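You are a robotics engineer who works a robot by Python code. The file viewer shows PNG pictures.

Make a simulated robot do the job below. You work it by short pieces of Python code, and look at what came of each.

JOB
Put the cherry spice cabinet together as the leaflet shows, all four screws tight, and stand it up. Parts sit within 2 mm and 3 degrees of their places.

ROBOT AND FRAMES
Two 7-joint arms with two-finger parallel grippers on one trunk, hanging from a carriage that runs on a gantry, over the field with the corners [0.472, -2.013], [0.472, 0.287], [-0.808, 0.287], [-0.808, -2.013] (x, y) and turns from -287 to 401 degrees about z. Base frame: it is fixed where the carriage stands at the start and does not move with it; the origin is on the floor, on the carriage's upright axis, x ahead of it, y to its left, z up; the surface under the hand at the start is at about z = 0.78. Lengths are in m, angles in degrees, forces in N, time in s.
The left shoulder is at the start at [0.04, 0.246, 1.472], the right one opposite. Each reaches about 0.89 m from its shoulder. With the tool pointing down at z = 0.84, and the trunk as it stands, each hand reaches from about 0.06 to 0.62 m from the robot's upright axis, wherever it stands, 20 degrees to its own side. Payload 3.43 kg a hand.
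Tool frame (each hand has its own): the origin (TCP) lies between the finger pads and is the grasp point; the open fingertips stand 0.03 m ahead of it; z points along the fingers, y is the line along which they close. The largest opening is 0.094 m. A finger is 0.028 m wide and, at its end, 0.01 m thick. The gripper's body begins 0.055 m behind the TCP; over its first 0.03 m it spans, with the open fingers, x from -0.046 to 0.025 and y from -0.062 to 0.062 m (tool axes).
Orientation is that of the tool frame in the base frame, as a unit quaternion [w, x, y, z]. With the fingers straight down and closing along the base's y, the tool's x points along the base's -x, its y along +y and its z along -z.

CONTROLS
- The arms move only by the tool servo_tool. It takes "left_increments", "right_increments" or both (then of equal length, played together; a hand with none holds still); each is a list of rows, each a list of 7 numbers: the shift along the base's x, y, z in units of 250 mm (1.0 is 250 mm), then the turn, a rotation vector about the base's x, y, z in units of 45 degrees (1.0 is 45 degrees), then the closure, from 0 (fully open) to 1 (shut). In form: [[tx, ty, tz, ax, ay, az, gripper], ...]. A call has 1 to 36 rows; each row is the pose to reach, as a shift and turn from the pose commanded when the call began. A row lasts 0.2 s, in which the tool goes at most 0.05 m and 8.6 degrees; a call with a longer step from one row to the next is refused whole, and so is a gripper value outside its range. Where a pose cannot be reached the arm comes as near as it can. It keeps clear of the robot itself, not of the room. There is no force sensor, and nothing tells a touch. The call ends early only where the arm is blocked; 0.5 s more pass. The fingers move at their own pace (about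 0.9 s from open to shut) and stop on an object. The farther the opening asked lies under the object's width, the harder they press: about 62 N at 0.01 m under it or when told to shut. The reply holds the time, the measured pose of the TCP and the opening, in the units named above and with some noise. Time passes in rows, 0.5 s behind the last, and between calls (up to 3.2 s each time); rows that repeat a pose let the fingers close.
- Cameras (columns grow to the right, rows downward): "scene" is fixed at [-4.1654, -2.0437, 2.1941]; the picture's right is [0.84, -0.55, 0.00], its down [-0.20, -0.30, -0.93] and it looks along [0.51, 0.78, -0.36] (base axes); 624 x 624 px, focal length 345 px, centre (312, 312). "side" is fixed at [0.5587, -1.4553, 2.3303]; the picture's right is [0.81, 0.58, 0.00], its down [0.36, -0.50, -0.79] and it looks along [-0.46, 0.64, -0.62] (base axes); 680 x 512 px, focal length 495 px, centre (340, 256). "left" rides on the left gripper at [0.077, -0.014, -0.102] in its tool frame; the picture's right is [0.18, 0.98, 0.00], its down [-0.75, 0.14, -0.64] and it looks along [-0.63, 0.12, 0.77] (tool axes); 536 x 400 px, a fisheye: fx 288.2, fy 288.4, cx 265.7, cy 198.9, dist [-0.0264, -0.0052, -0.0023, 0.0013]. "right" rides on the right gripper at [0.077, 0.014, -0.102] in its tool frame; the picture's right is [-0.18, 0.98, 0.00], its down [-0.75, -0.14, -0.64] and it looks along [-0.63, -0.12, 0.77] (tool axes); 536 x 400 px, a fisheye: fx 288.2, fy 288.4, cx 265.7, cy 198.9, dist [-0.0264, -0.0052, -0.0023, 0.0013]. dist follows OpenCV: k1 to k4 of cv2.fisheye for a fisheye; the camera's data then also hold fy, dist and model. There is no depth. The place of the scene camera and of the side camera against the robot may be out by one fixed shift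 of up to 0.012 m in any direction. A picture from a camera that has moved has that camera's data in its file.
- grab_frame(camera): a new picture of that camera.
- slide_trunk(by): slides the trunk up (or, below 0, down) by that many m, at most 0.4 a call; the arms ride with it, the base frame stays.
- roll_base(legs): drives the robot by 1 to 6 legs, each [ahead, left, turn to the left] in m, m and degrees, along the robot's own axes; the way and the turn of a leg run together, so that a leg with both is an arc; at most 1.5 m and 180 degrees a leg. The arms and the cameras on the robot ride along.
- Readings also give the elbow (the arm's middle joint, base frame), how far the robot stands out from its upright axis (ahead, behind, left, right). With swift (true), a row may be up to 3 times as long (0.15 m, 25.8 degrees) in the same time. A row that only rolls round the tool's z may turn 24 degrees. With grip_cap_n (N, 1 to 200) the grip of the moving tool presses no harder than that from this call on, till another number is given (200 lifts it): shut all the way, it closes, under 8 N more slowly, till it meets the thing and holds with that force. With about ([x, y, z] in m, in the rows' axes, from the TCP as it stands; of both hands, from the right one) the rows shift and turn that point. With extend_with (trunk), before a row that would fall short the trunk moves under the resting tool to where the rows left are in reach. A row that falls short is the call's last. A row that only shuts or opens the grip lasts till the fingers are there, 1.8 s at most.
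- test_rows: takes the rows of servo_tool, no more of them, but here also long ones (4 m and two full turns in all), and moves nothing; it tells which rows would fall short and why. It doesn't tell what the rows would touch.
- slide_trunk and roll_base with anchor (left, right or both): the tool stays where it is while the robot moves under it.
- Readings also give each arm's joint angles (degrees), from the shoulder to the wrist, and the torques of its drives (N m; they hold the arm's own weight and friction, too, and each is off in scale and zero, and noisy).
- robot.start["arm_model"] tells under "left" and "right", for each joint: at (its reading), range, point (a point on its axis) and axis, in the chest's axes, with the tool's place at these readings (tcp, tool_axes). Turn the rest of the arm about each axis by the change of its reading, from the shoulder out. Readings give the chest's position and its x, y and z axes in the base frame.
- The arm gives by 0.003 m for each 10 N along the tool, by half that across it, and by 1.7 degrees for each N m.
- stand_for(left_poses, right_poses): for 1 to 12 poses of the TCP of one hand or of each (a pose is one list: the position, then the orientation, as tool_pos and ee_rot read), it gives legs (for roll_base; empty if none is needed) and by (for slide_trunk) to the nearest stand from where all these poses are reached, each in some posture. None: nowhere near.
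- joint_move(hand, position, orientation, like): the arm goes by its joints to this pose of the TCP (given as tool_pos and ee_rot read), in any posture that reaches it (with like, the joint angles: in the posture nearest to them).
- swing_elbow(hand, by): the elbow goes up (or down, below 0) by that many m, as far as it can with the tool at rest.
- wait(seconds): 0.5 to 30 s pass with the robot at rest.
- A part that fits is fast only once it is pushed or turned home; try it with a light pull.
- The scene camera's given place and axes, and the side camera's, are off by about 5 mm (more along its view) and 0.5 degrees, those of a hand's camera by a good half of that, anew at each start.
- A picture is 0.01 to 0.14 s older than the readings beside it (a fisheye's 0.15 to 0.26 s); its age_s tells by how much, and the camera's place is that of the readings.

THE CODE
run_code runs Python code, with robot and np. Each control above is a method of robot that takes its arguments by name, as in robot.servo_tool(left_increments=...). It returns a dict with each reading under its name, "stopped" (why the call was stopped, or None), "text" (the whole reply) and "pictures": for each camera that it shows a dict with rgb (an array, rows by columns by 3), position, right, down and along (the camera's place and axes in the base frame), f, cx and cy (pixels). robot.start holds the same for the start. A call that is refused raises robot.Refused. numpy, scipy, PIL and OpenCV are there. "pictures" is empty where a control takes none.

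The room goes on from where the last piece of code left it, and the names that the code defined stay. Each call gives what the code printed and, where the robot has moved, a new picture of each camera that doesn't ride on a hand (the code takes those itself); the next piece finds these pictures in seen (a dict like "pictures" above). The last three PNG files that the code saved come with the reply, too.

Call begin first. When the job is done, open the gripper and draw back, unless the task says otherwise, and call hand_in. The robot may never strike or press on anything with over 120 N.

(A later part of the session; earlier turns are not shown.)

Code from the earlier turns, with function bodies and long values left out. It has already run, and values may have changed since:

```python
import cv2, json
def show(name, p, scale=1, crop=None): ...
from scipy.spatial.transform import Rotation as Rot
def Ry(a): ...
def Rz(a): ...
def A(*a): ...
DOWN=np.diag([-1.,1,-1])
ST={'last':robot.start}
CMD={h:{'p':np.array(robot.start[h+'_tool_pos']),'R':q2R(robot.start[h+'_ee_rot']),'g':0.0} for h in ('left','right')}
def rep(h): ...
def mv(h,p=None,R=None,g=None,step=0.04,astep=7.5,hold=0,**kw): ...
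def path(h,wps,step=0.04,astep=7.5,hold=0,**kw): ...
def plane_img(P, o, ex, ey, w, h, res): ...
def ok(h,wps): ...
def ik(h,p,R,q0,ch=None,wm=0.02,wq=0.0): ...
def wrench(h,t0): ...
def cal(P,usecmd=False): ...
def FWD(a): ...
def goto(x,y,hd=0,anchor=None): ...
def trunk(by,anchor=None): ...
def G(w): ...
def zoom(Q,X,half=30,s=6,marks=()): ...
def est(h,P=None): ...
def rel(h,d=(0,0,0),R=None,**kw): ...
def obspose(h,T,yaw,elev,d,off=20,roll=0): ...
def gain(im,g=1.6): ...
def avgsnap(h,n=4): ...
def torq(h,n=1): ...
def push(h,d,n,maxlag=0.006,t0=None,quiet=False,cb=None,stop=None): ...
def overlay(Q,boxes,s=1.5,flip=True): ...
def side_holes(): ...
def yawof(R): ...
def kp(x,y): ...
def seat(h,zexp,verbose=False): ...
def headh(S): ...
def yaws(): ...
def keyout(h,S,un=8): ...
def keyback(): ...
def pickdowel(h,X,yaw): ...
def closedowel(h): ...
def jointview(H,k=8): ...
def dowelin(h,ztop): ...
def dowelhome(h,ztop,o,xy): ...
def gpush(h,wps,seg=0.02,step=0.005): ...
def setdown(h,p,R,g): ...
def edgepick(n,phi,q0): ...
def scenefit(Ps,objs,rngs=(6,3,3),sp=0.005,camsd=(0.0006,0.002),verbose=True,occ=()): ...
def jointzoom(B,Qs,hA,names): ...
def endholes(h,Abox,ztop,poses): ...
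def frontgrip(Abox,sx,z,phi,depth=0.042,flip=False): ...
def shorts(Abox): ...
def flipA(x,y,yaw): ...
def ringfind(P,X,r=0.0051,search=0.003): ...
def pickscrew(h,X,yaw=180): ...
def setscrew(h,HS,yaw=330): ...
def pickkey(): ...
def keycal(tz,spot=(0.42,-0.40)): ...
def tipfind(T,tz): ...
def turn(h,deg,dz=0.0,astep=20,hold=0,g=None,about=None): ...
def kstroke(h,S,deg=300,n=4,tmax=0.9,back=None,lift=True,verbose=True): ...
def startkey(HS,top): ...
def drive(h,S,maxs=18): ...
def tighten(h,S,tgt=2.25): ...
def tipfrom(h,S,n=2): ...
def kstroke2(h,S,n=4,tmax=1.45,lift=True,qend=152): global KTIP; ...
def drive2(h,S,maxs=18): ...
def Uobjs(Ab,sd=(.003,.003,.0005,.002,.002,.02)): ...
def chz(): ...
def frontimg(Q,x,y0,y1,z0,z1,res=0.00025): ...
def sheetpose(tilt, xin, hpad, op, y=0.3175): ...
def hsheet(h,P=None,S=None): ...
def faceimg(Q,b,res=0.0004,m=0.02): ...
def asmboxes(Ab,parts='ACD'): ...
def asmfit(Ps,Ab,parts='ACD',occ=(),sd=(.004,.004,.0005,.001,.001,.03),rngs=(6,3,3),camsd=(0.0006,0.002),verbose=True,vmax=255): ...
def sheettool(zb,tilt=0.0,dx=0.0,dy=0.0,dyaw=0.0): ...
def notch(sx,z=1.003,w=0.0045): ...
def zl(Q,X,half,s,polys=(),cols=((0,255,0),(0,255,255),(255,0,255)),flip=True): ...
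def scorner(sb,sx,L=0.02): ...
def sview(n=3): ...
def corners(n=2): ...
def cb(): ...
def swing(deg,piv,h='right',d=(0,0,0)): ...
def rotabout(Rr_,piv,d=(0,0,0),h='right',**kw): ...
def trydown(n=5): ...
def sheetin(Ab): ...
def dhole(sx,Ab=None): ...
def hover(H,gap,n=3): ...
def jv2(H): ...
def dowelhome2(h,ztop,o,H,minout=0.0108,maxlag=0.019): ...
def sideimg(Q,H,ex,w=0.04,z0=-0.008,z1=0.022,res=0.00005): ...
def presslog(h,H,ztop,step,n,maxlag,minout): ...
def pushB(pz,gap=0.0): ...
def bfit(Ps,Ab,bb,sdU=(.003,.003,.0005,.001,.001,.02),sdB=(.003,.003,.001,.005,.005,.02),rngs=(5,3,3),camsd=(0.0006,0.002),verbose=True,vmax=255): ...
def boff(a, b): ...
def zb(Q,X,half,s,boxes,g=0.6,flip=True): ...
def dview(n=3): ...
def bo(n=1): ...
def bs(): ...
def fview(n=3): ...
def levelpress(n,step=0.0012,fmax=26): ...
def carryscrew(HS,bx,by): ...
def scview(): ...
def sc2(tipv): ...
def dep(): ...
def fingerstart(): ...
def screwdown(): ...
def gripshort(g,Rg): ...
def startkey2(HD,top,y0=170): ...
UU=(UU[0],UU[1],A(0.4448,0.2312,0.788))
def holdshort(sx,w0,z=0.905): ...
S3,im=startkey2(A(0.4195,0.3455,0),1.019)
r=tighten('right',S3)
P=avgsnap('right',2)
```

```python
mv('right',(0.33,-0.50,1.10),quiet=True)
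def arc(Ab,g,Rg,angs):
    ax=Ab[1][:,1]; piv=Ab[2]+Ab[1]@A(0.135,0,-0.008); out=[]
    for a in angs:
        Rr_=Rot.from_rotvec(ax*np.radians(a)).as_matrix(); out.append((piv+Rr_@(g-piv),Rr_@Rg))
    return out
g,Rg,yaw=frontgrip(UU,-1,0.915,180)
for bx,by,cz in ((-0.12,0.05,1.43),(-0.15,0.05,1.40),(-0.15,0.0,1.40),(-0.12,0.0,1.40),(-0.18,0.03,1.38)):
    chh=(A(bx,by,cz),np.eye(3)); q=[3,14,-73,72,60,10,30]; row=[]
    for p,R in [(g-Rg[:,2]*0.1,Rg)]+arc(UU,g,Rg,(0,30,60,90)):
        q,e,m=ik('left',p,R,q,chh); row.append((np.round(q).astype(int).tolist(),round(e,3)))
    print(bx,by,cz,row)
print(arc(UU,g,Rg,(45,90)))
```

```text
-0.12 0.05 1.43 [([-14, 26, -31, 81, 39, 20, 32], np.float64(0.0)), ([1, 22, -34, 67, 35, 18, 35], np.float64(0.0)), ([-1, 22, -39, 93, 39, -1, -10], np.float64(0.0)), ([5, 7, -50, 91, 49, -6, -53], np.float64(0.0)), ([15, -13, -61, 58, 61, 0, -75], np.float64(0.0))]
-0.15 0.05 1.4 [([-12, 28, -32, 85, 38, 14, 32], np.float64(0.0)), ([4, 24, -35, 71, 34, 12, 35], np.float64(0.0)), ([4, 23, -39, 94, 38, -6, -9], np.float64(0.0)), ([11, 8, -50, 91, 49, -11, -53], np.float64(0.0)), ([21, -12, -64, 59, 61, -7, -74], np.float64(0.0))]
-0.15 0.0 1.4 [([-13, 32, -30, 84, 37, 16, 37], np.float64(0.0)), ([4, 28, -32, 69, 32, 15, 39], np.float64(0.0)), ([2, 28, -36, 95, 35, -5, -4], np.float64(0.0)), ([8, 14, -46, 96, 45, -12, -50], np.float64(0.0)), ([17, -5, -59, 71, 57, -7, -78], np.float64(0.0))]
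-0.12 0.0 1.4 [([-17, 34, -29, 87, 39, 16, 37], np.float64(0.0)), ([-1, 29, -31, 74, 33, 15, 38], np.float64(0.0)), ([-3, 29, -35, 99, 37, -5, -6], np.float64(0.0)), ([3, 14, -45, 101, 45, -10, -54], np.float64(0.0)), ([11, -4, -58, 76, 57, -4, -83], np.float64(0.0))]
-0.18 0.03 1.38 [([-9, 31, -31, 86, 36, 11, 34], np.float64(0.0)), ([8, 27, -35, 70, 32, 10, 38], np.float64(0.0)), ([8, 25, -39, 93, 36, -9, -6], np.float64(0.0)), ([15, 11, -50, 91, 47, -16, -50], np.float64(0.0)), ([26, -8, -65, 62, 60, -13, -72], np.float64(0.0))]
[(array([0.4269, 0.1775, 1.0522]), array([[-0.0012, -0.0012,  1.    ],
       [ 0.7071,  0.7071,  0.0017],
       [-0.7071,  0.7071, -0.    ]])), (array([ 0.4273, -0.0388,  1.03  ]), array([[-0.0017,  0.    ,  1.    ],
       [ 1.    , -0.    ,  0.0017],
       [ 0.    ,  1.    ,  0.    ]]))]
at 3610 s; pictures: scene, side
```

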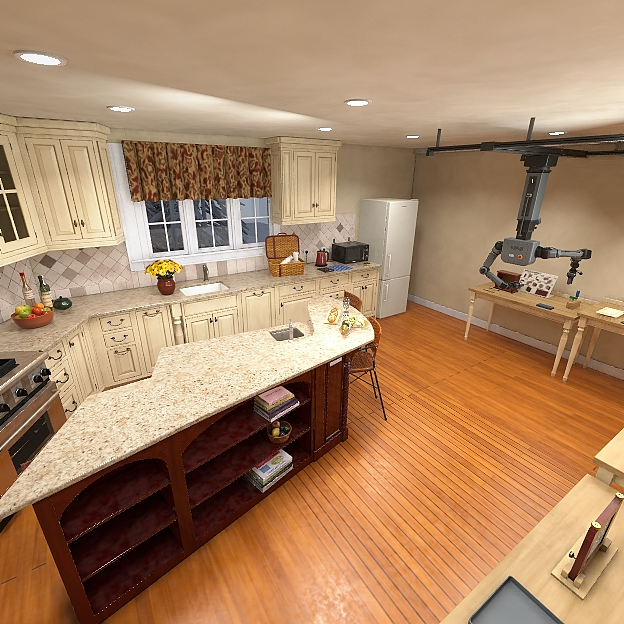

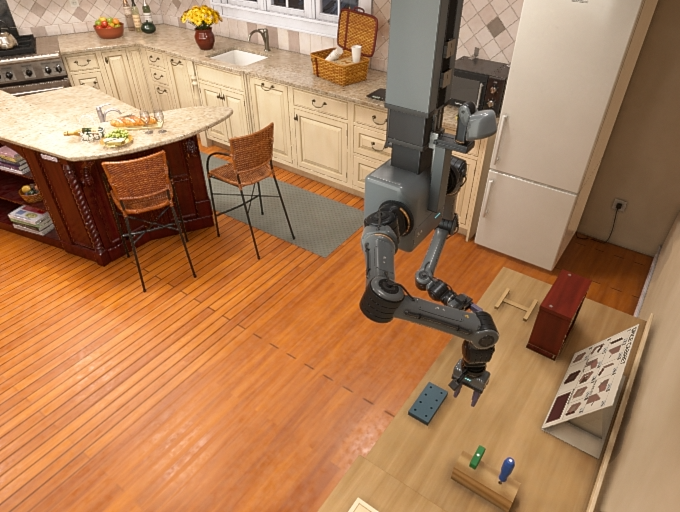

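```python
goto(-0.12,-0.03); trunk(1.42-chz())
w=[(A(0.20,0.23,0.96),FWD(180),G(0.05))]; assert ok('left',w); path('left',w,hold=1,quiet=True); rel('left',(0.001,0,0),quiet=True)
P1=avgsnap('left',3)
g,Rg,im=holdshort(-1,[],0.915); P2=avgsnap('left',2)
U3,Qs=asmfit([P1,P2],UU,parts='ACDB',occ=[sheetin(UU)]); print(U3)
show('a',im); show('b',overlay(Qs[0],list(asmboxes(U3,'ACDB').values()),2))
print(ok('left',[(g,Rg,None)]+[x+(None,) for x in arc(UU,g,Rg,range(10,91,10))]))
```

```text
base [-0.1225 -0.0235 -0.4   ] chest [-0.1223, -0.0255, 1.439] [('left', array([0.1839, 0.0282, 0.9694])), ('right', array([ 0.3244, -0.4251,  1.1006]))]
chest [-0.1222, -0.0262, 1.4198] [('left', array([0.1858, 0.0288, 0.9498])), ('right', array([ 0.3236, -0.4243,  1.0808]))]
edges [(0, 'C', 12, 0.06), (0, 'D', 28, 0.04), (0, 'B', 50, 0.06), (1, 'D', 19, 0.06), (1, 'B', 14, 0.18)]
   0 [-2.6 -0.9  0.2] [-0.02  0.   -1.5 ]
   1 [ 0.7 -0.1 -0.8] [ 0.    0.19 -0.02]
   2 [-0.6  0.1  0.6] [ 0.05 -0.11 -0.03]
((0.27, 0.12, 0.016), array([[-0.0244,  0.9997,  0.    ],
       [-0.9997, -0.0244,  0.0004],
       [ 0.0004, -0.    ,  1.    ]]), array([0.4422, 0.2303, 0.7882]))
True
at 3619 s; pictures: scene, side, a.png, b.png
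```

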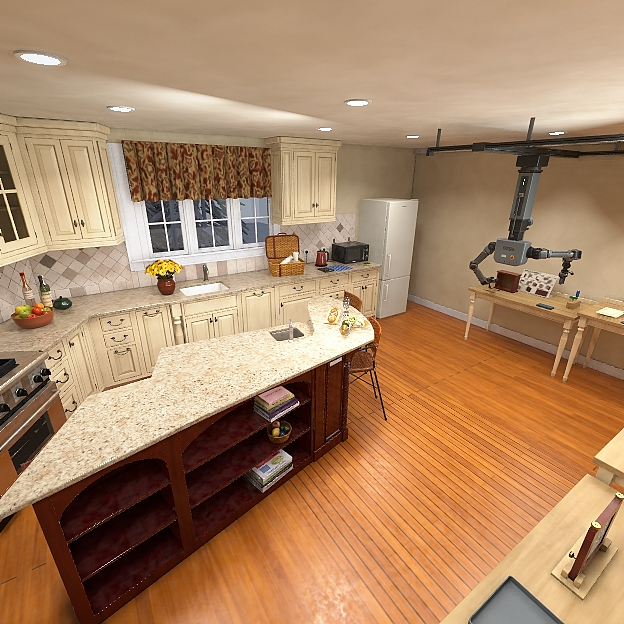

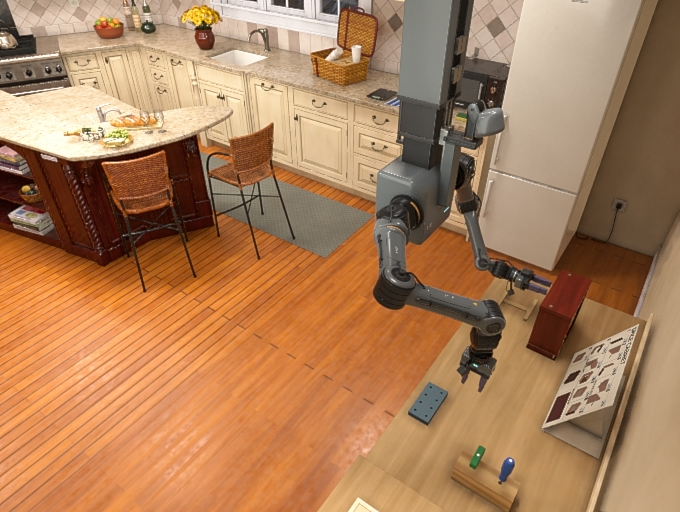

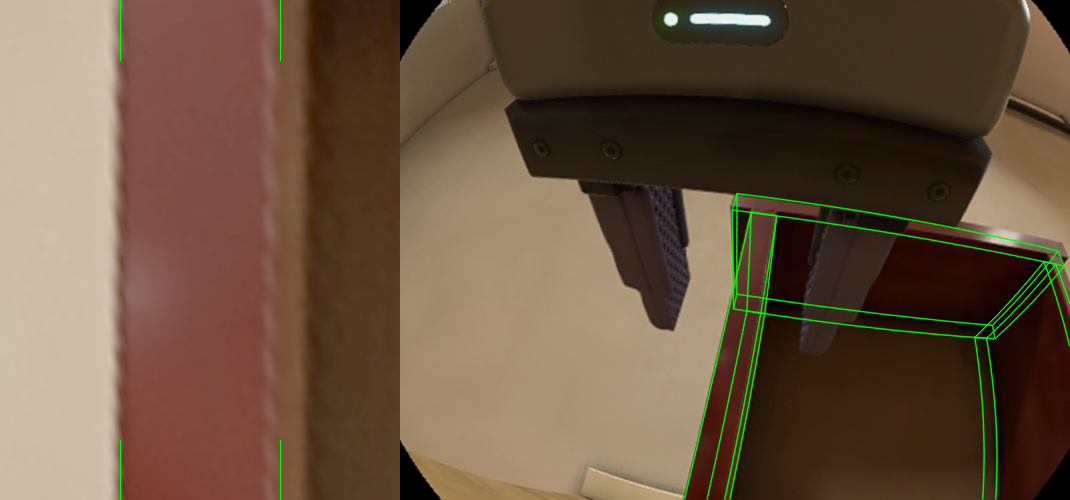

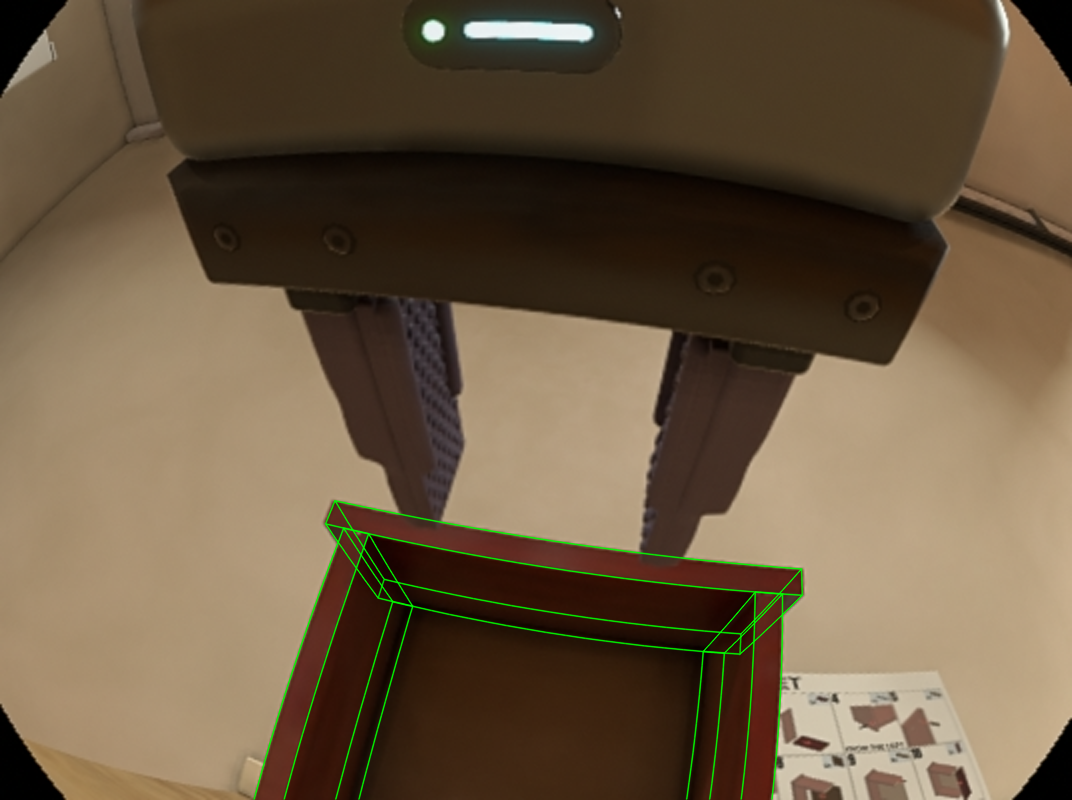

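```python
UU=(UU[0],Rz(-91.4),A(0.4422,0.2306,0.788))
g,Rg,yaw=frontgrip(UU,-1,0.915,180); print(g,yaw)
mv('left',g-Rg[:,2]*0.10,Rg,quiet=True); gripshort(g,Rg)
e,Re=est('left'); off=CMD['left']['p']-e; dR=CMD['left']['R']@Re.T; print(np.round(off*1000,1))
G0,RG0=e.copy(),Re.copy(); t0=torq('left',2)
def tip(angs):
    for a,(p,R) in zip(angs,arc(UU,G0,RG0,angs)):
        mv('left',p+[0,0,0.0015],R,step=0.006,astep=1.3,quiet=True); e,Re=est('left'); w_=wrench('left',t0)
        print(a,'err',np.round((e-p)*1000,1),'rot',np.round(np.degrees(Rot.from_matrix(Re@R.T).as_rotvec()),1),'F',np.round(w_[:3]),'t7',ST['last']['left_joint torques'][6],'open',ST['last']['left_opening'])
        assert np.linalg.norm(e-p)<0.008 and ST['last']['left_opening']<0.022
tip([2,5,10,15,20,25,30])
```

```text
[0.427 0.346 0.915] -1.3999999999999928
left p [0.4279 0.346  0.9155] err mm [-0.5 -0.4  2. ] rot [-0.  -0.3  0.3] open 0.0198 q [7.0, 34.6, -47.7, 63.3, 44.6, 14.5, 53.3] t 3627.4
[-0.   0.4 -1.2]
2 err [-2.  -2.2 -0.2] rot [-0.  -0.1  0.1] F [0. 1. 8.] t7 0.12 open 0.0197
5 err [-1.8 -2.2  0.7] rot [ 0.2 -0.2 -0.1] F [-2.  5. 16.] t7 0.38 open 0.0197
10 err [-1.7 -1.4  1.2] rot [ 0.3 -0.1 -0.1] F [ 1.  2. 10.] t7 0.39 open 0.0197
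15 err [-2.1 -0.8  1.3] rot [ 0.3 -0.2  0. ] F [-2.  4. 16.] t7 0.35 open 0.0197
20 err [-0.6 -0.   0.7] rot [0.1 0.1 0. ] F [-3.  3. 13.] t7 0.43 open 0.0198
25 err [-1.5 -0.6  0.8] rot [ 0.1  0.1 -0.1] F [-2. -0. 13.] t7 0.53 open 0.0198
30 err [-1.1 -0.6  1.3] rot [0.  0.3 0. ] F [-0.  1. 14.] t7 0.74 open 0.0198
at 3638 s; pictures: scene, side
```

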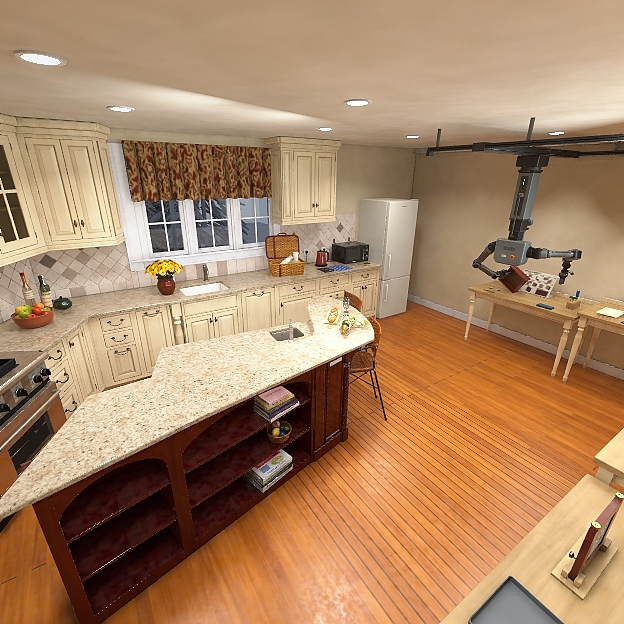

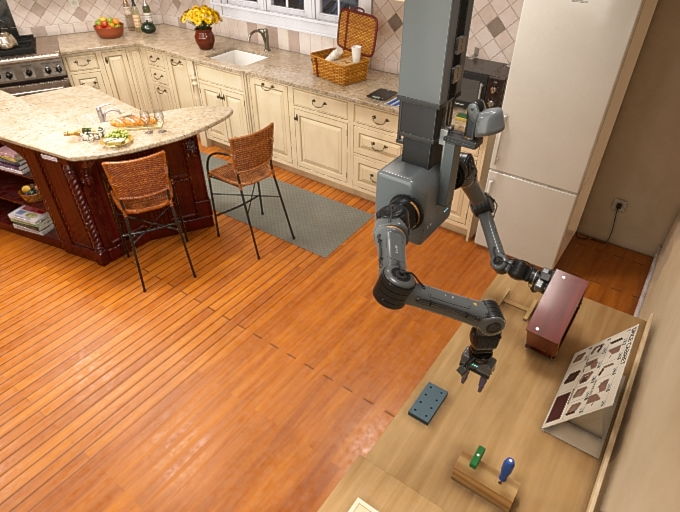

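```python
tip([35,40,45,50,55,60,65,70,75,80,84,87,89,90])
```

```text
35 err [-0.9  1.5  1.1] rot [ 0.1  0.4 -0. ] F [ 0.  1. 17.] t7 0.75 open 0.0198
40 err [-0.8  0.6  0.4] rot [ 0.3  0.4 -0.2] F [ 3. -1. 17.] t7 0.97 open 0.0198
45 err [-0.6 -1.4  1.4] rot [ 0.3  0.3 -0.1] F [ 1. -4. 19.] t7 0.99 open 0.0198
50 err [-1.3  0.6  0.9] rot [-0.2  0.3  0.1] F [ 3. -7. 17.] t7 0.91 open 0.0198
55 err [-0.6  0.3  2. ] rot [-0.4  0.3 -0.1] F [ 4. -9. 17.] t7 0.8 open 0.0198
60 err [-0.6  1.8  2.6] rot [-0.3  0.2  0.1] F [  5. -13.  15.] t7 0.61 open 0.0198
65 err [-0.6 -0.1  0.7] rot [-0.1  0.  -0. ] F [  5. -14.  16.] t7 0.53 open 0.0198
70 err [-0.1  1.5  2.3] rot [-0.2  0.4 -0.1] F [  4. -17.  16.] t7 0.4 open 0.0198
75 err [-0.6  1.4  1.7] rot [-0.3  0.2  0.2] F [  8. -22.  14.] t7 0.25 open 0.0198
80 err [-0.7  0.6  1.9] rot [ 0.1  0.2 -0.2] F [  8. -26.  14.] t7 0.16 open 0.0198
84 err [-0.7  1.5  0.5] rot [ 0.   0.3 -0.1] F [  9. -30.  11.] t7 -0.01 open 0.0198
87 err [-1.2  0.7  0.9] rot [-0.1  0.4 -0. ] F [  6. -29.  12.] t7 -0.2 open 0.0198
89 err [0.3 1.4 1.1] rot [-0.2  0.2  0. ] F [ 10. -35.   8.] t7 -0.12 open 0.0198
90 err [-0.2 -1.1  1.1] rot [-0.   0.3  0. ] F [  9. -32.   9.] t7 -0.22 open 0.0198
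at 3659 s; pictures: scene, side
```

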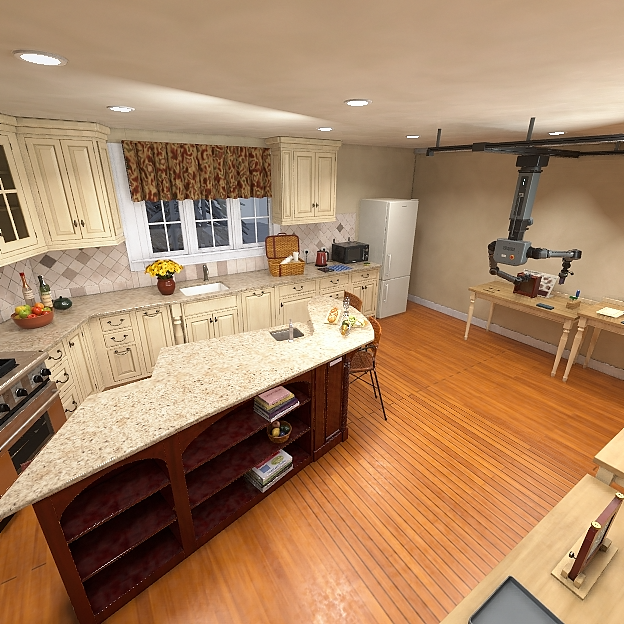

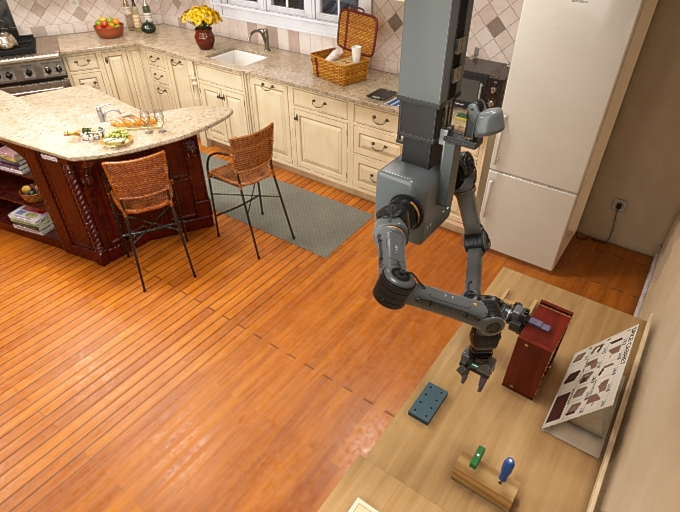

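```python
o=push('left',(0,0,-0.001),5,maxlag=0.0018)
e,Re=est('left'); mv('left',A(*CMD['left']['p'][:2],e[2]),quiet=True)
mv('left',g=G(0.05),hold=4,quiet=True); zl_=CMD['left']['R'][:,2]*[1,1,0]
rel('left',-zl_*0.05,step=0.006,quiet=True); rel('left',-zl_*0.05,step=0.012,hold=1)
ax=UU[1][:,1]; piv=UU[2]+UU[1]@A(0.135,0,-0.008); Rr_=Rot.from_rotvec(ax*np.pi/2).as_matrix(); US=(UU[0],Rr_@UU[1],piv+Rr_@(UU[2]-piv)); print(US)
w=[(A(0.27,0.03,1.04),Rz(-10)@FWD(270),None),(A(0.20,0.04,1.05),Rz(-10)@Ry(15)@FWD(200),0),(A(0.19,0.02,1.03),Rz(-10)@Ry(32)@FWD(180),0)]; print(ok('left',w))
```

```text
0 cmd [ 0.419  -0.0386  1.0305] at [ 0.4188 -0.0394  1.031 ] lag 0.5 F [ 0. -1.  0.] rot [0.1 0.4 0. ] 
1 cmd [ 0.419  -0.0386  1.0295] at [ 0.4182 -0.0385  1.0299] lag 0.4 F [-1.  1. -2.] rot [0.  0.3 0.1] 
2 cmd [ 0.419  -0.0386  1.0285] at [ 0.4182 -0.0385  1.0299] lag 1.4 F [ 3. -3. -9.] rot [0.  0.3 0.1] 
3 cmd [ 0.419  -0.0386  1.0275] at [ 0.4178 -0.0386  1.0298] lag 2.3 F [  3.  -5. -14.] rot [0.  0.3 0.1] 
left p [ 0.3184 -0.0374  1.0292] err mm [-0.7 -1.9 -0.6] rot [-0.   0.4  0. ] open 0.05 q [5.5, 7.7, -72.6, 89.9, 70.2, -5.3, -82.0] t 3667.6
((0.27, 0.12, 0.016), array([[ 0.    ,  0.9997, -0.0244],
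       [ 0.    , -0.0244, -0.9997],
       [-1.    ,  0.    , -0.    ]]), array([0.4387, 0.0876, 0.915 ]))
True
at 3668 s; pictures: scene, side
```

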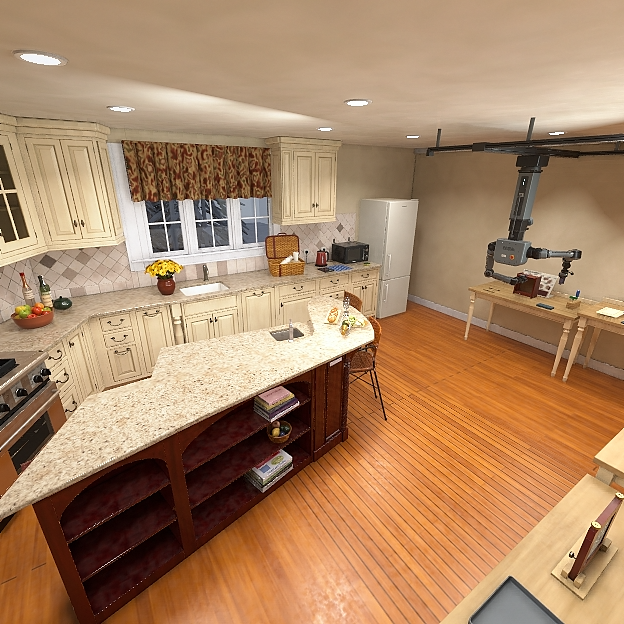

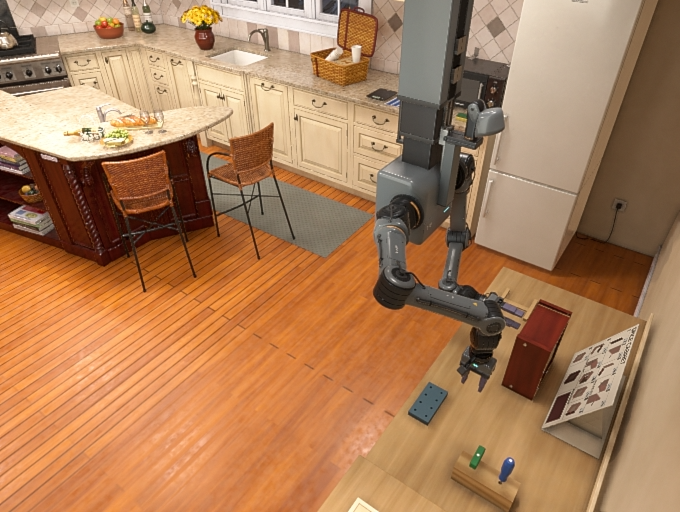

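```python
path('left',w,hold=1,quiet=True); rel('left',(0,0,0.001),quiet=True); F1=avgsnap('left',3)
cc=A(0.436,-0.024,0.915)
p,R=obspose('left',cc+[0,0.08,0],-62,20,0.36,off=20); w=[(A(0.22,0.20,1.06),Rz(-35)@Ry(35)@FWD(180),0),(p,R,0)]; print(p); F2=None
if ok('left',w): path('left',w,hold=1,quiet=True); rel('left',(0,0,0.001),quiet=True); F2=avgsnap('left',3)
p,R=obspose('right',cc+[0,-0.08,0],62,20,0.36,off=20); w=[(p,R,0)]; print(p); F3=None
if ok('right',w): path('right',w,hold=1,quiet=True); rel('right',(0,0,0.001),quiet=True); F3=avgsnap('right',3)
FF=[F for F in (F1,F2,F3) if F is not None]
U4,Qs=asmfit(FF,US,parts='ACDB',occ=[sheetin(US)],sd=(.005,.005,.0005,.002,.002,.03),rngs=(7,4,3))
ims=[cv2.resize(F['rgb'][::-1,::-1],None,fx=1.6,fy=1.6,interpolation=cv2.INTER_CUBIC) for F in FF]
show('a',np.clip(255*(np.hstack(ims[1:])/255.)**0.75,0,255).astype(np.uint8)); show('b',np.hstack([np.clip(255*(ims[0]/255.)**0.75,0,255).astype(np.uint8),overlay(Qs[0],list(asmboxes(U4,'ACDB').values()),1.6)]))
```

```text
[0.3246 0.2341 1.0312]
[ 0.3246 -0.2821  1.0312]
edges [(0, 'A', 42, 0.1), (0, 'D', 28, 0.11), (0, 'B', 31, 0.11), (1, 'A', 34, 0.12), (1, 'C', 29, 1.19), (1, 'B', 48, 0.21), (2, 'A', 46, 3.18), (2, 'C', 30, 1.36), (2, 'B', 83, 0.1)]
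   0 [-1.1 -0.1 -0.3] [-0.01 -0.01 -2.39]
   1 [1.4 0.4 1. ] [ 0.01 -0.29  0.16]
   2 [-1.2  0.  -0.2] [ 0.02  0.12 -0.3 ]
   3 [-0.2 -0.4 -0.3] [-0.03  0.03 -0.  ]
at 3679 s; pictures: scene, side, a.png, b.png
```

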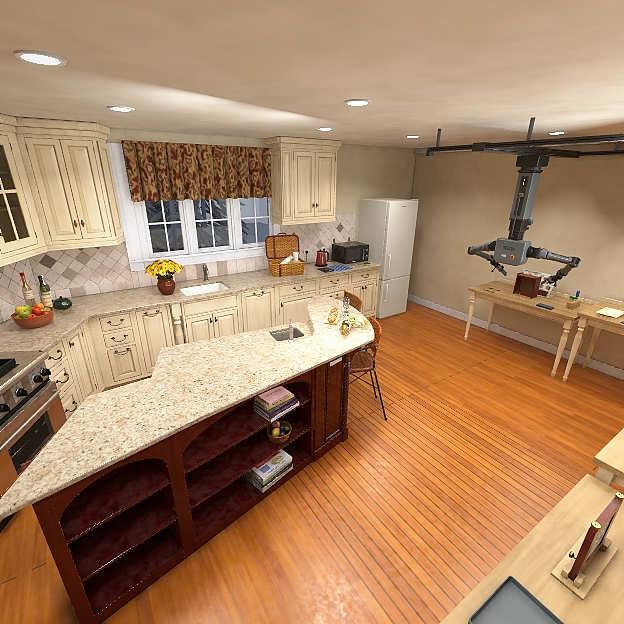

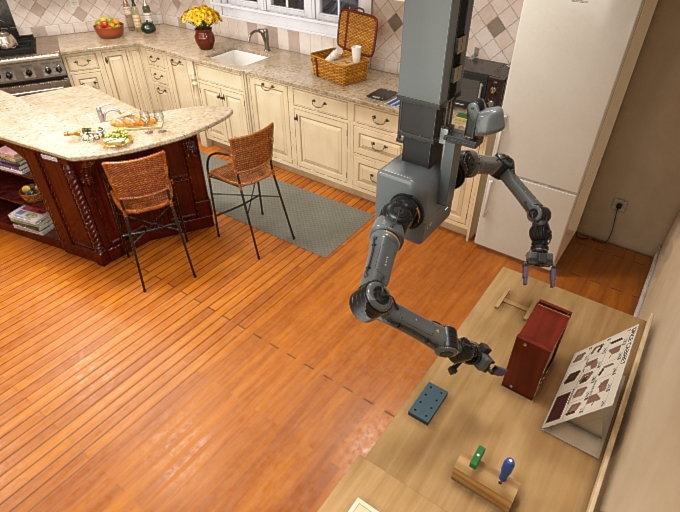

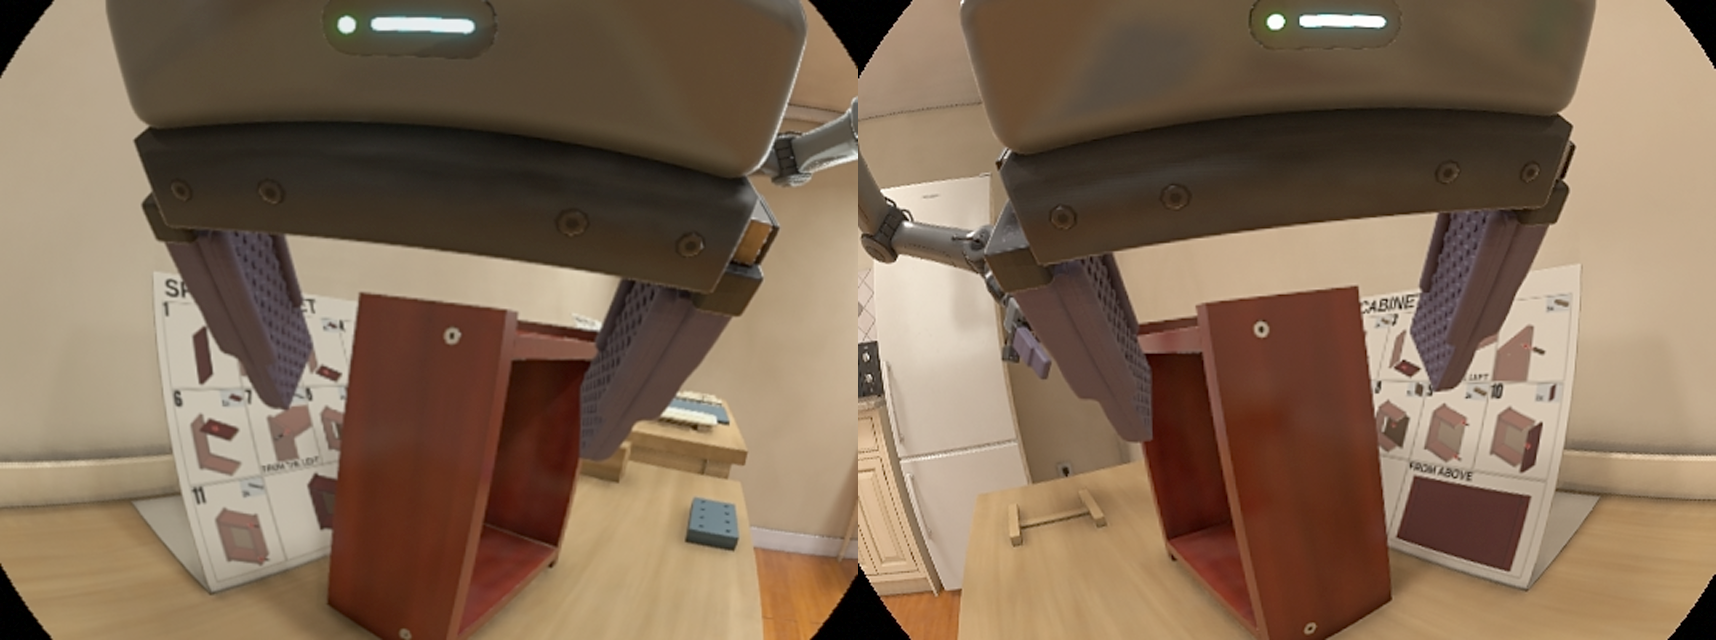

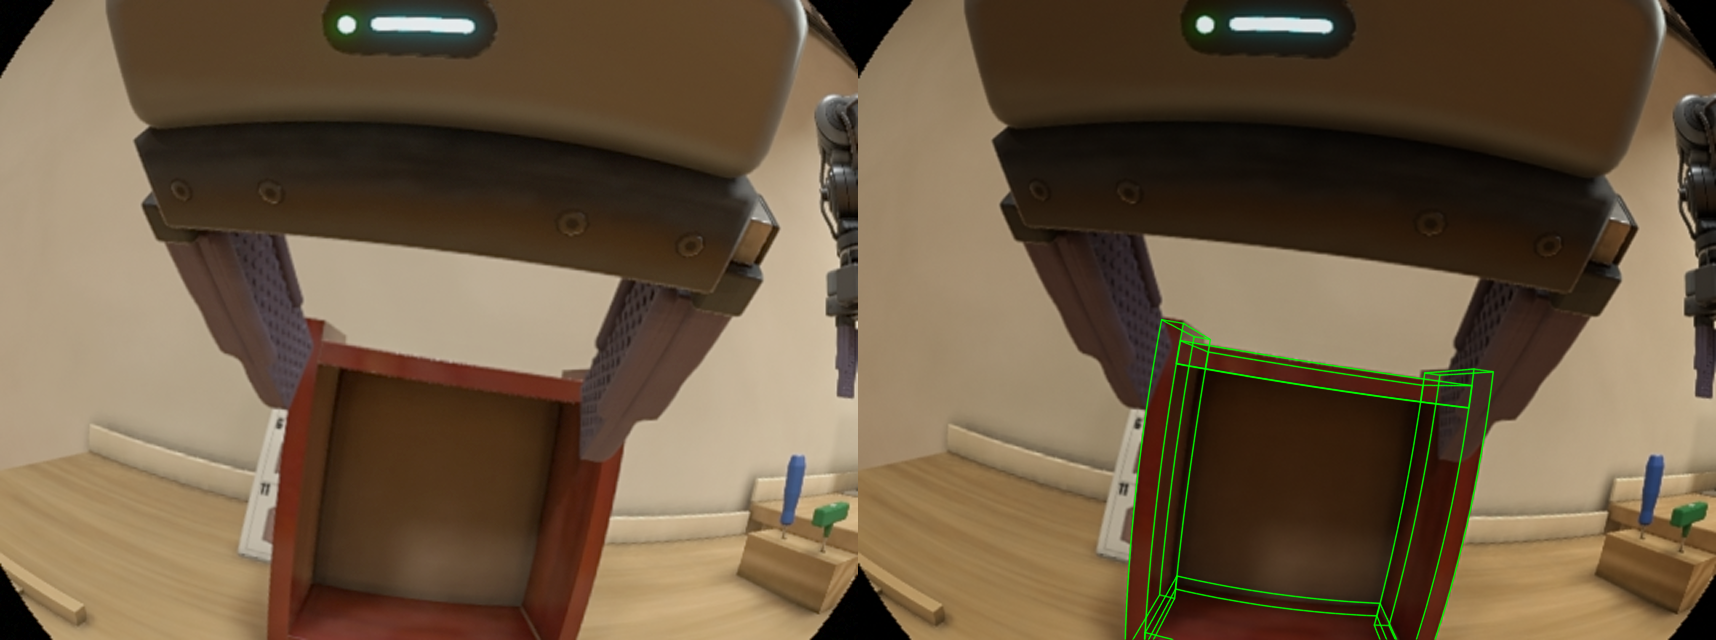

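```python
mv('right',(0.28,-0.40,1.12),Rz(90)@DOWN,quiet=True); mv('left',(0.25,0.22,1.10),quiet=True)
p,R=obspose('left',A(0.44,-0.024,1.05),-88,62,0.30,off=16); w=[(A(0.36,0.16,1.20),R,0),(p,R,0)]; print(p); FT=None
if ok('left',w): path('left',w,hold=1,quiet=True); rel('left',(0,0,0.001),quiet=True); FT=avgsnap('left',3); path('left',[(A(0.36,0.16,1.20),R,0),(A(0.28,0.20,1.14),Rz(-50)@Ry(45)@FWD(180),0)],quiet=True)
goto(-0.40,-0.12)
p,R=obspose('left',A(0.378,-0.022,0.915),-3,2,0.39,off=20); w=[(p+[-0.05,0.05,0.05],R,0),(p,R,0)]; print(p); assert ok('left',w); path('left',w,hold=1,quiet=True); rel('left',(0,0,0.001),quiet=True); FR=avgsnap('left',4)
U5,Qs=asmfit([FR]+([FT] if FT else []),US,parts='ACDB',occ=[sheetin(US)],sd=(.005,.005,.0005,.002,.002,.03),rngs=(6,3,3)); print(U5)
Ru,tu=U5[1],U5[2]
def rect(Q,o,ex,ey,w_,h_,segs,res=0.0003):
    im=plane_img(Q,o,ex,ey,w_,h_,res); im=np.clip(255*(im/255.)**0.6,0,255).astype(np.uint8).copy()
    for a_,b_ in segs:
        n=int(np.linalg.norm(b_-a_)/0.006)+2
        for X in np.linspace(a_,b_,n): cv2.circle(im,(int(round((X-o)@ex/res*8)),int(round((X-o)@ey/res*8))),7,(0,255,0),-1,cv2.LINE_AA,3)
    return im
L=lambda x,y,z: tu+Ru@A(x,y,z)
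def rs(pts): return [(pts[i],pts[(i+1)%4]) for i in range(4)]
segs=[]
for z0,z1,x0,x1 in ((-.008,.008,-.135,.135),(.215,.231,-.135,.135),(.008,.215,-.123,-.107),(.008,.215,.107,.123)): segs+=rs([L(x0,-.06,z0),L(x1,-.06,z0),L(x1,-.06,z1),L(x0,-.06,z1)])
show('a',rect(Qs[0],L(-0.15,-0.06,-0.025),Ru[:,2],Ru[:,0],0.273,0.30,segs))
if FT:
    segs=rs([L(-.123,-.06,.008),L(-.123,.06,.008),L(-.123,.06,.215),L(-.123,-.06,.215)])
    show('b',np.hstack([rect(Qs[1],L(-0.123,0.075,-0.025),Ru[:,2],-Ru[:,1],0.273,0.15,segs),cv2.resize(FT['rgb'][::-1,::-1],(670,500))]))
```

```text
[0.4286 0.0195 1.2303]
base [-0.4003 -0.1212  0.3   ] chest [-0.3988, -0.1222, 1.4205] [('left', array([-0.0018,  0.1053,  1.1422])), ('right', array([ 0.0039, -0.4953,  1.1194]))]
[ 0.1124 -0.0252  0.9618]
edges [(0, 'A', 55, 0.1), (0, 'C', 19, 1.4), (0, 'D', 35, 0.16), (0, 'B', 41, 0.26), (1, 'D', 59, 0.12), (1, 'B', 28, 0.06)]
   0 [-9.1 -0.9 -0.5] [ 0.02 -0.04  0.18]
   1 [-0.7 -0.1  0.4] [ 0.02 -0.11 -0.01]
   2 [0.8 0.1 0.4] [ 0.01 -0.16  0.04]
((0.27, 0.12, 0.016), array([[ 0.0007,  0.9998, -0.0214],
       [ 0.0004, -0.0214, -0.9998],
       [-1.    ,  0.0007, -0.0004]]), array([0.4296, 0.0868, 0.9145]))
at 3695 s; pictures: scene, side, a.png, b.png
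```

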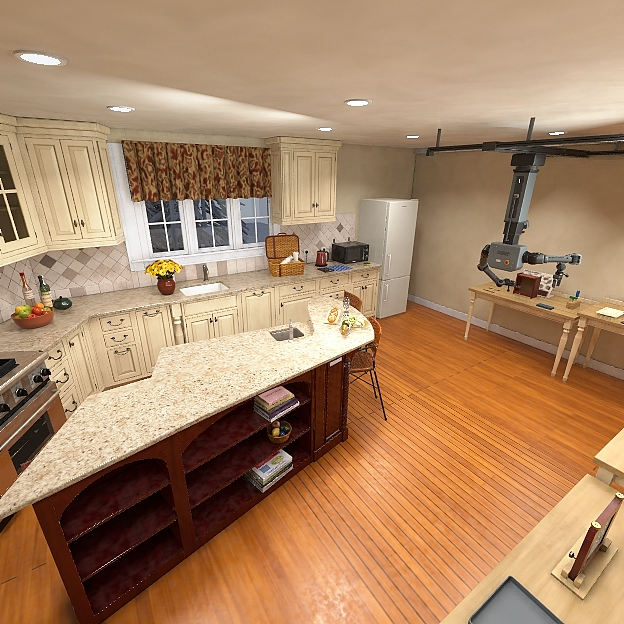

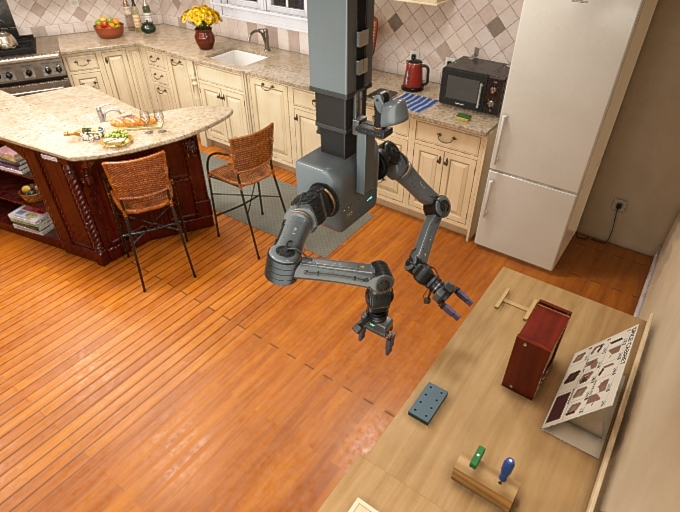

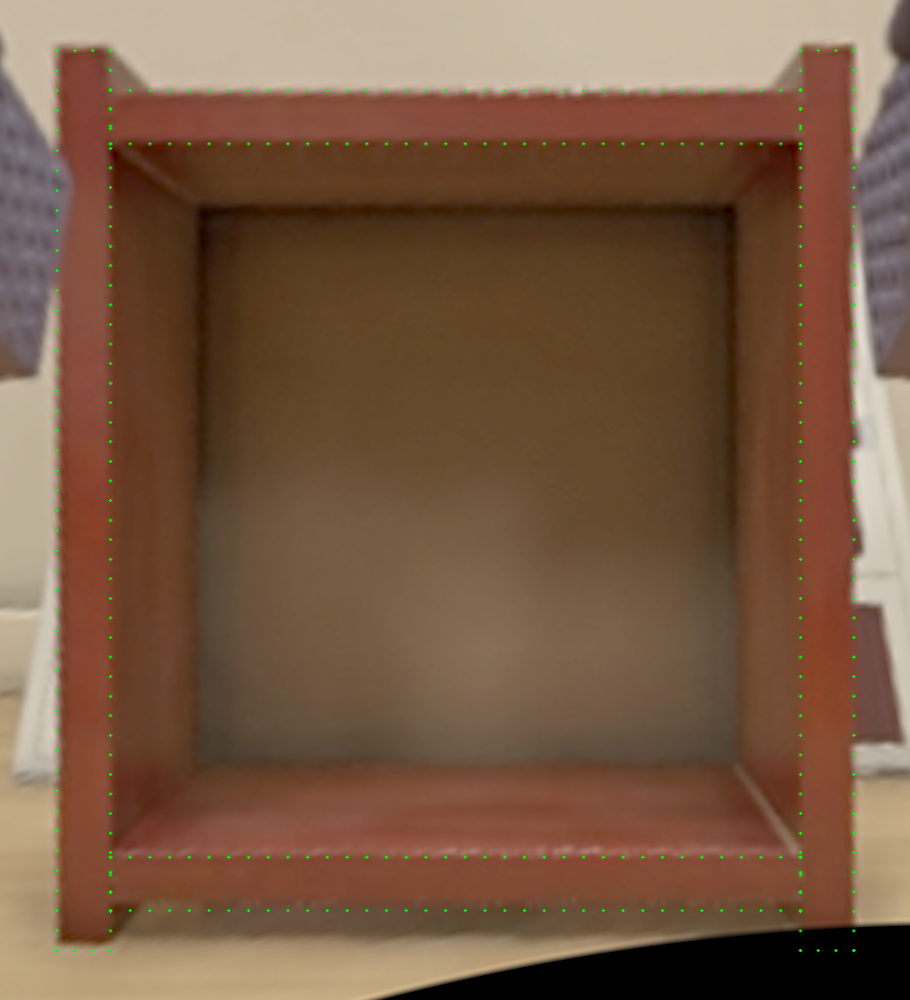

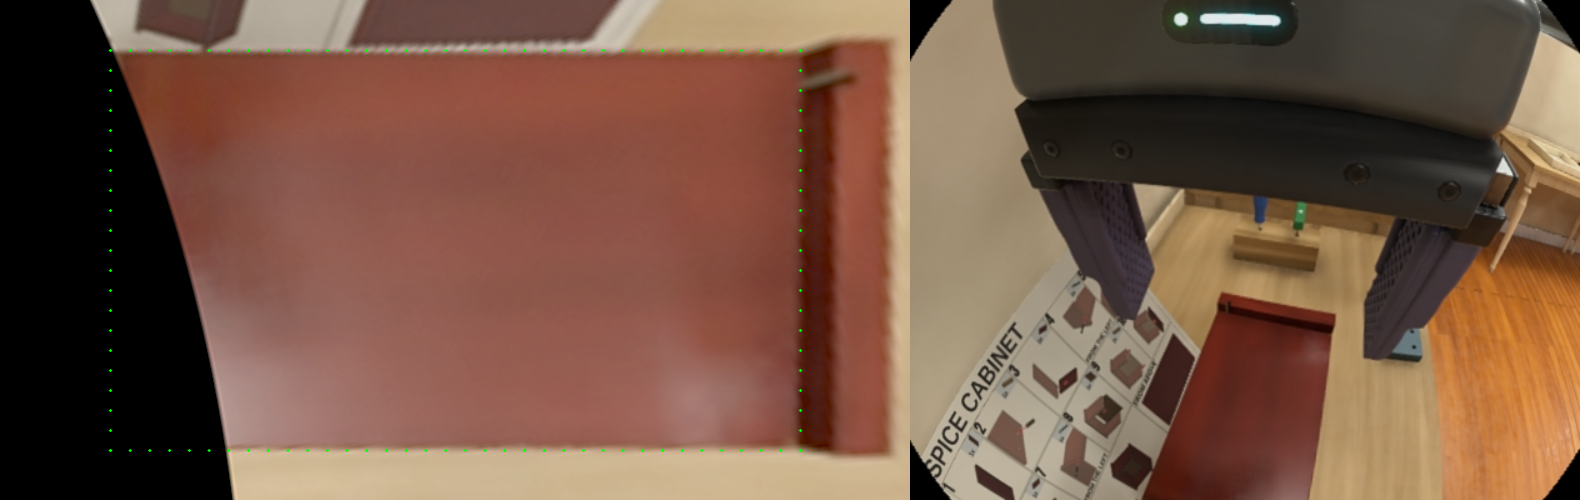

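```python
r = rel('left',(-0.08,0.06,0.06))
r = robot.wait(seconds=1.0)
print(r['text'])
from PIL import Image
g = robot.grab_frame(camera='left')
Image.fromarray(g['pictures']['left']['rgb']).resize((1072,800)).save('/tmp/final_left.png')
```

```text
left p [0.0323 0.0349 1.0192] err mm [-0.1  0.1 -3.6] rot [0.1 0.  0. ] open 0.0939 q [30.0, 42.6, -99.3, 115.9, 75.7, -43.9, 25.7] t 3695.8
clock: 3696.8
left_tool_pos: [0.031, 0.0356, 1.0187]
left_ee_rot: [0.559, 0.021, 0.829, -0.012]
left_opening: 0.0939
left_joint angles: [29.9, 42.6, -99.3, 115.9, 75.9, -43.8, 25.5]
left_joint torques: [9.76, 2.88, 5.08, 7.06, 0.72, 0.85, 0.06]
left_elbow: [-0.2281, 0.3317, 1.1821]
right_tool_pos: [0.0038, -0.4952, 1.1194]
right_ee_rot: [0.002, 0.708, -0.706, -0.001]
right_opening: 0.094
right_joint angles: [107.4, 68.0, -117.4, 115.9, -77.4, 1.2, 46.4]
right_joint torques: [13.73, -3.52, 8.38, -0.21, 0.07, 0.06, -0.06]
right_elbow: [-0.2092, -0.6718, 1.448]
trunk travel left (down, up): [-0.571, 0.21]
robot x, y, heading: [-0.4003, -0.1212, 0.3]
stands out: [0.468, 0.094, 0.523, 0.628]
chest position: [-0.4005, -0.1224, 1.4175]
chest axes: [[1.0, 0.0026, 0.0], [-0.0026, 1.0, 0.0], [0.0, 0.0, 1.0]]
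at 3697 s; pictures: scene, side, final_left.png
```

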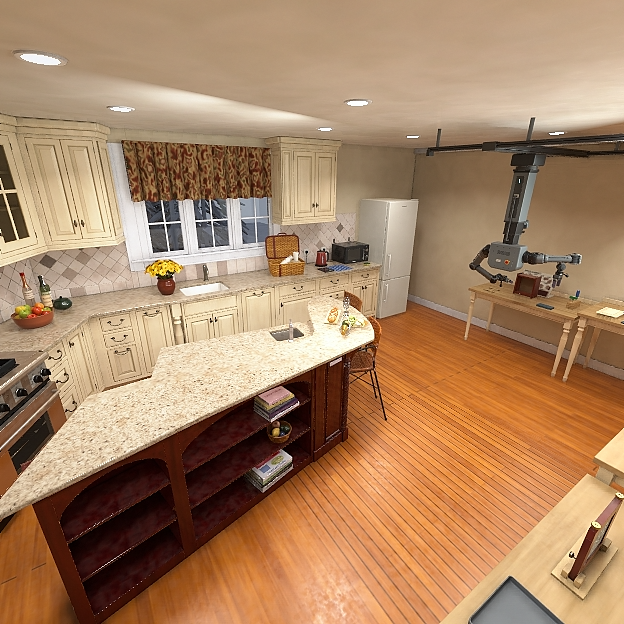

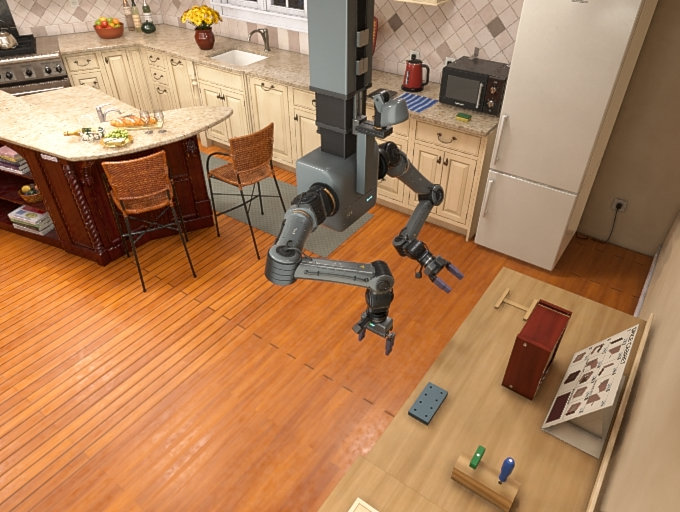

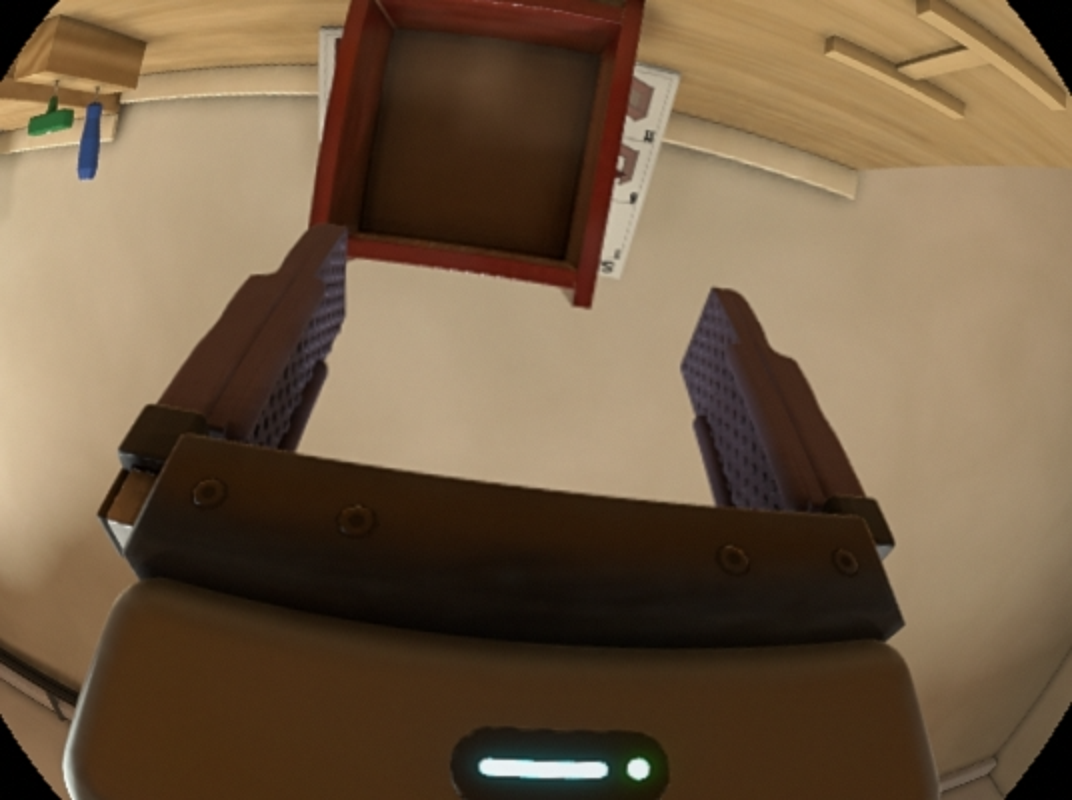

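Request:
hand_in()

```text
Handed in.
```

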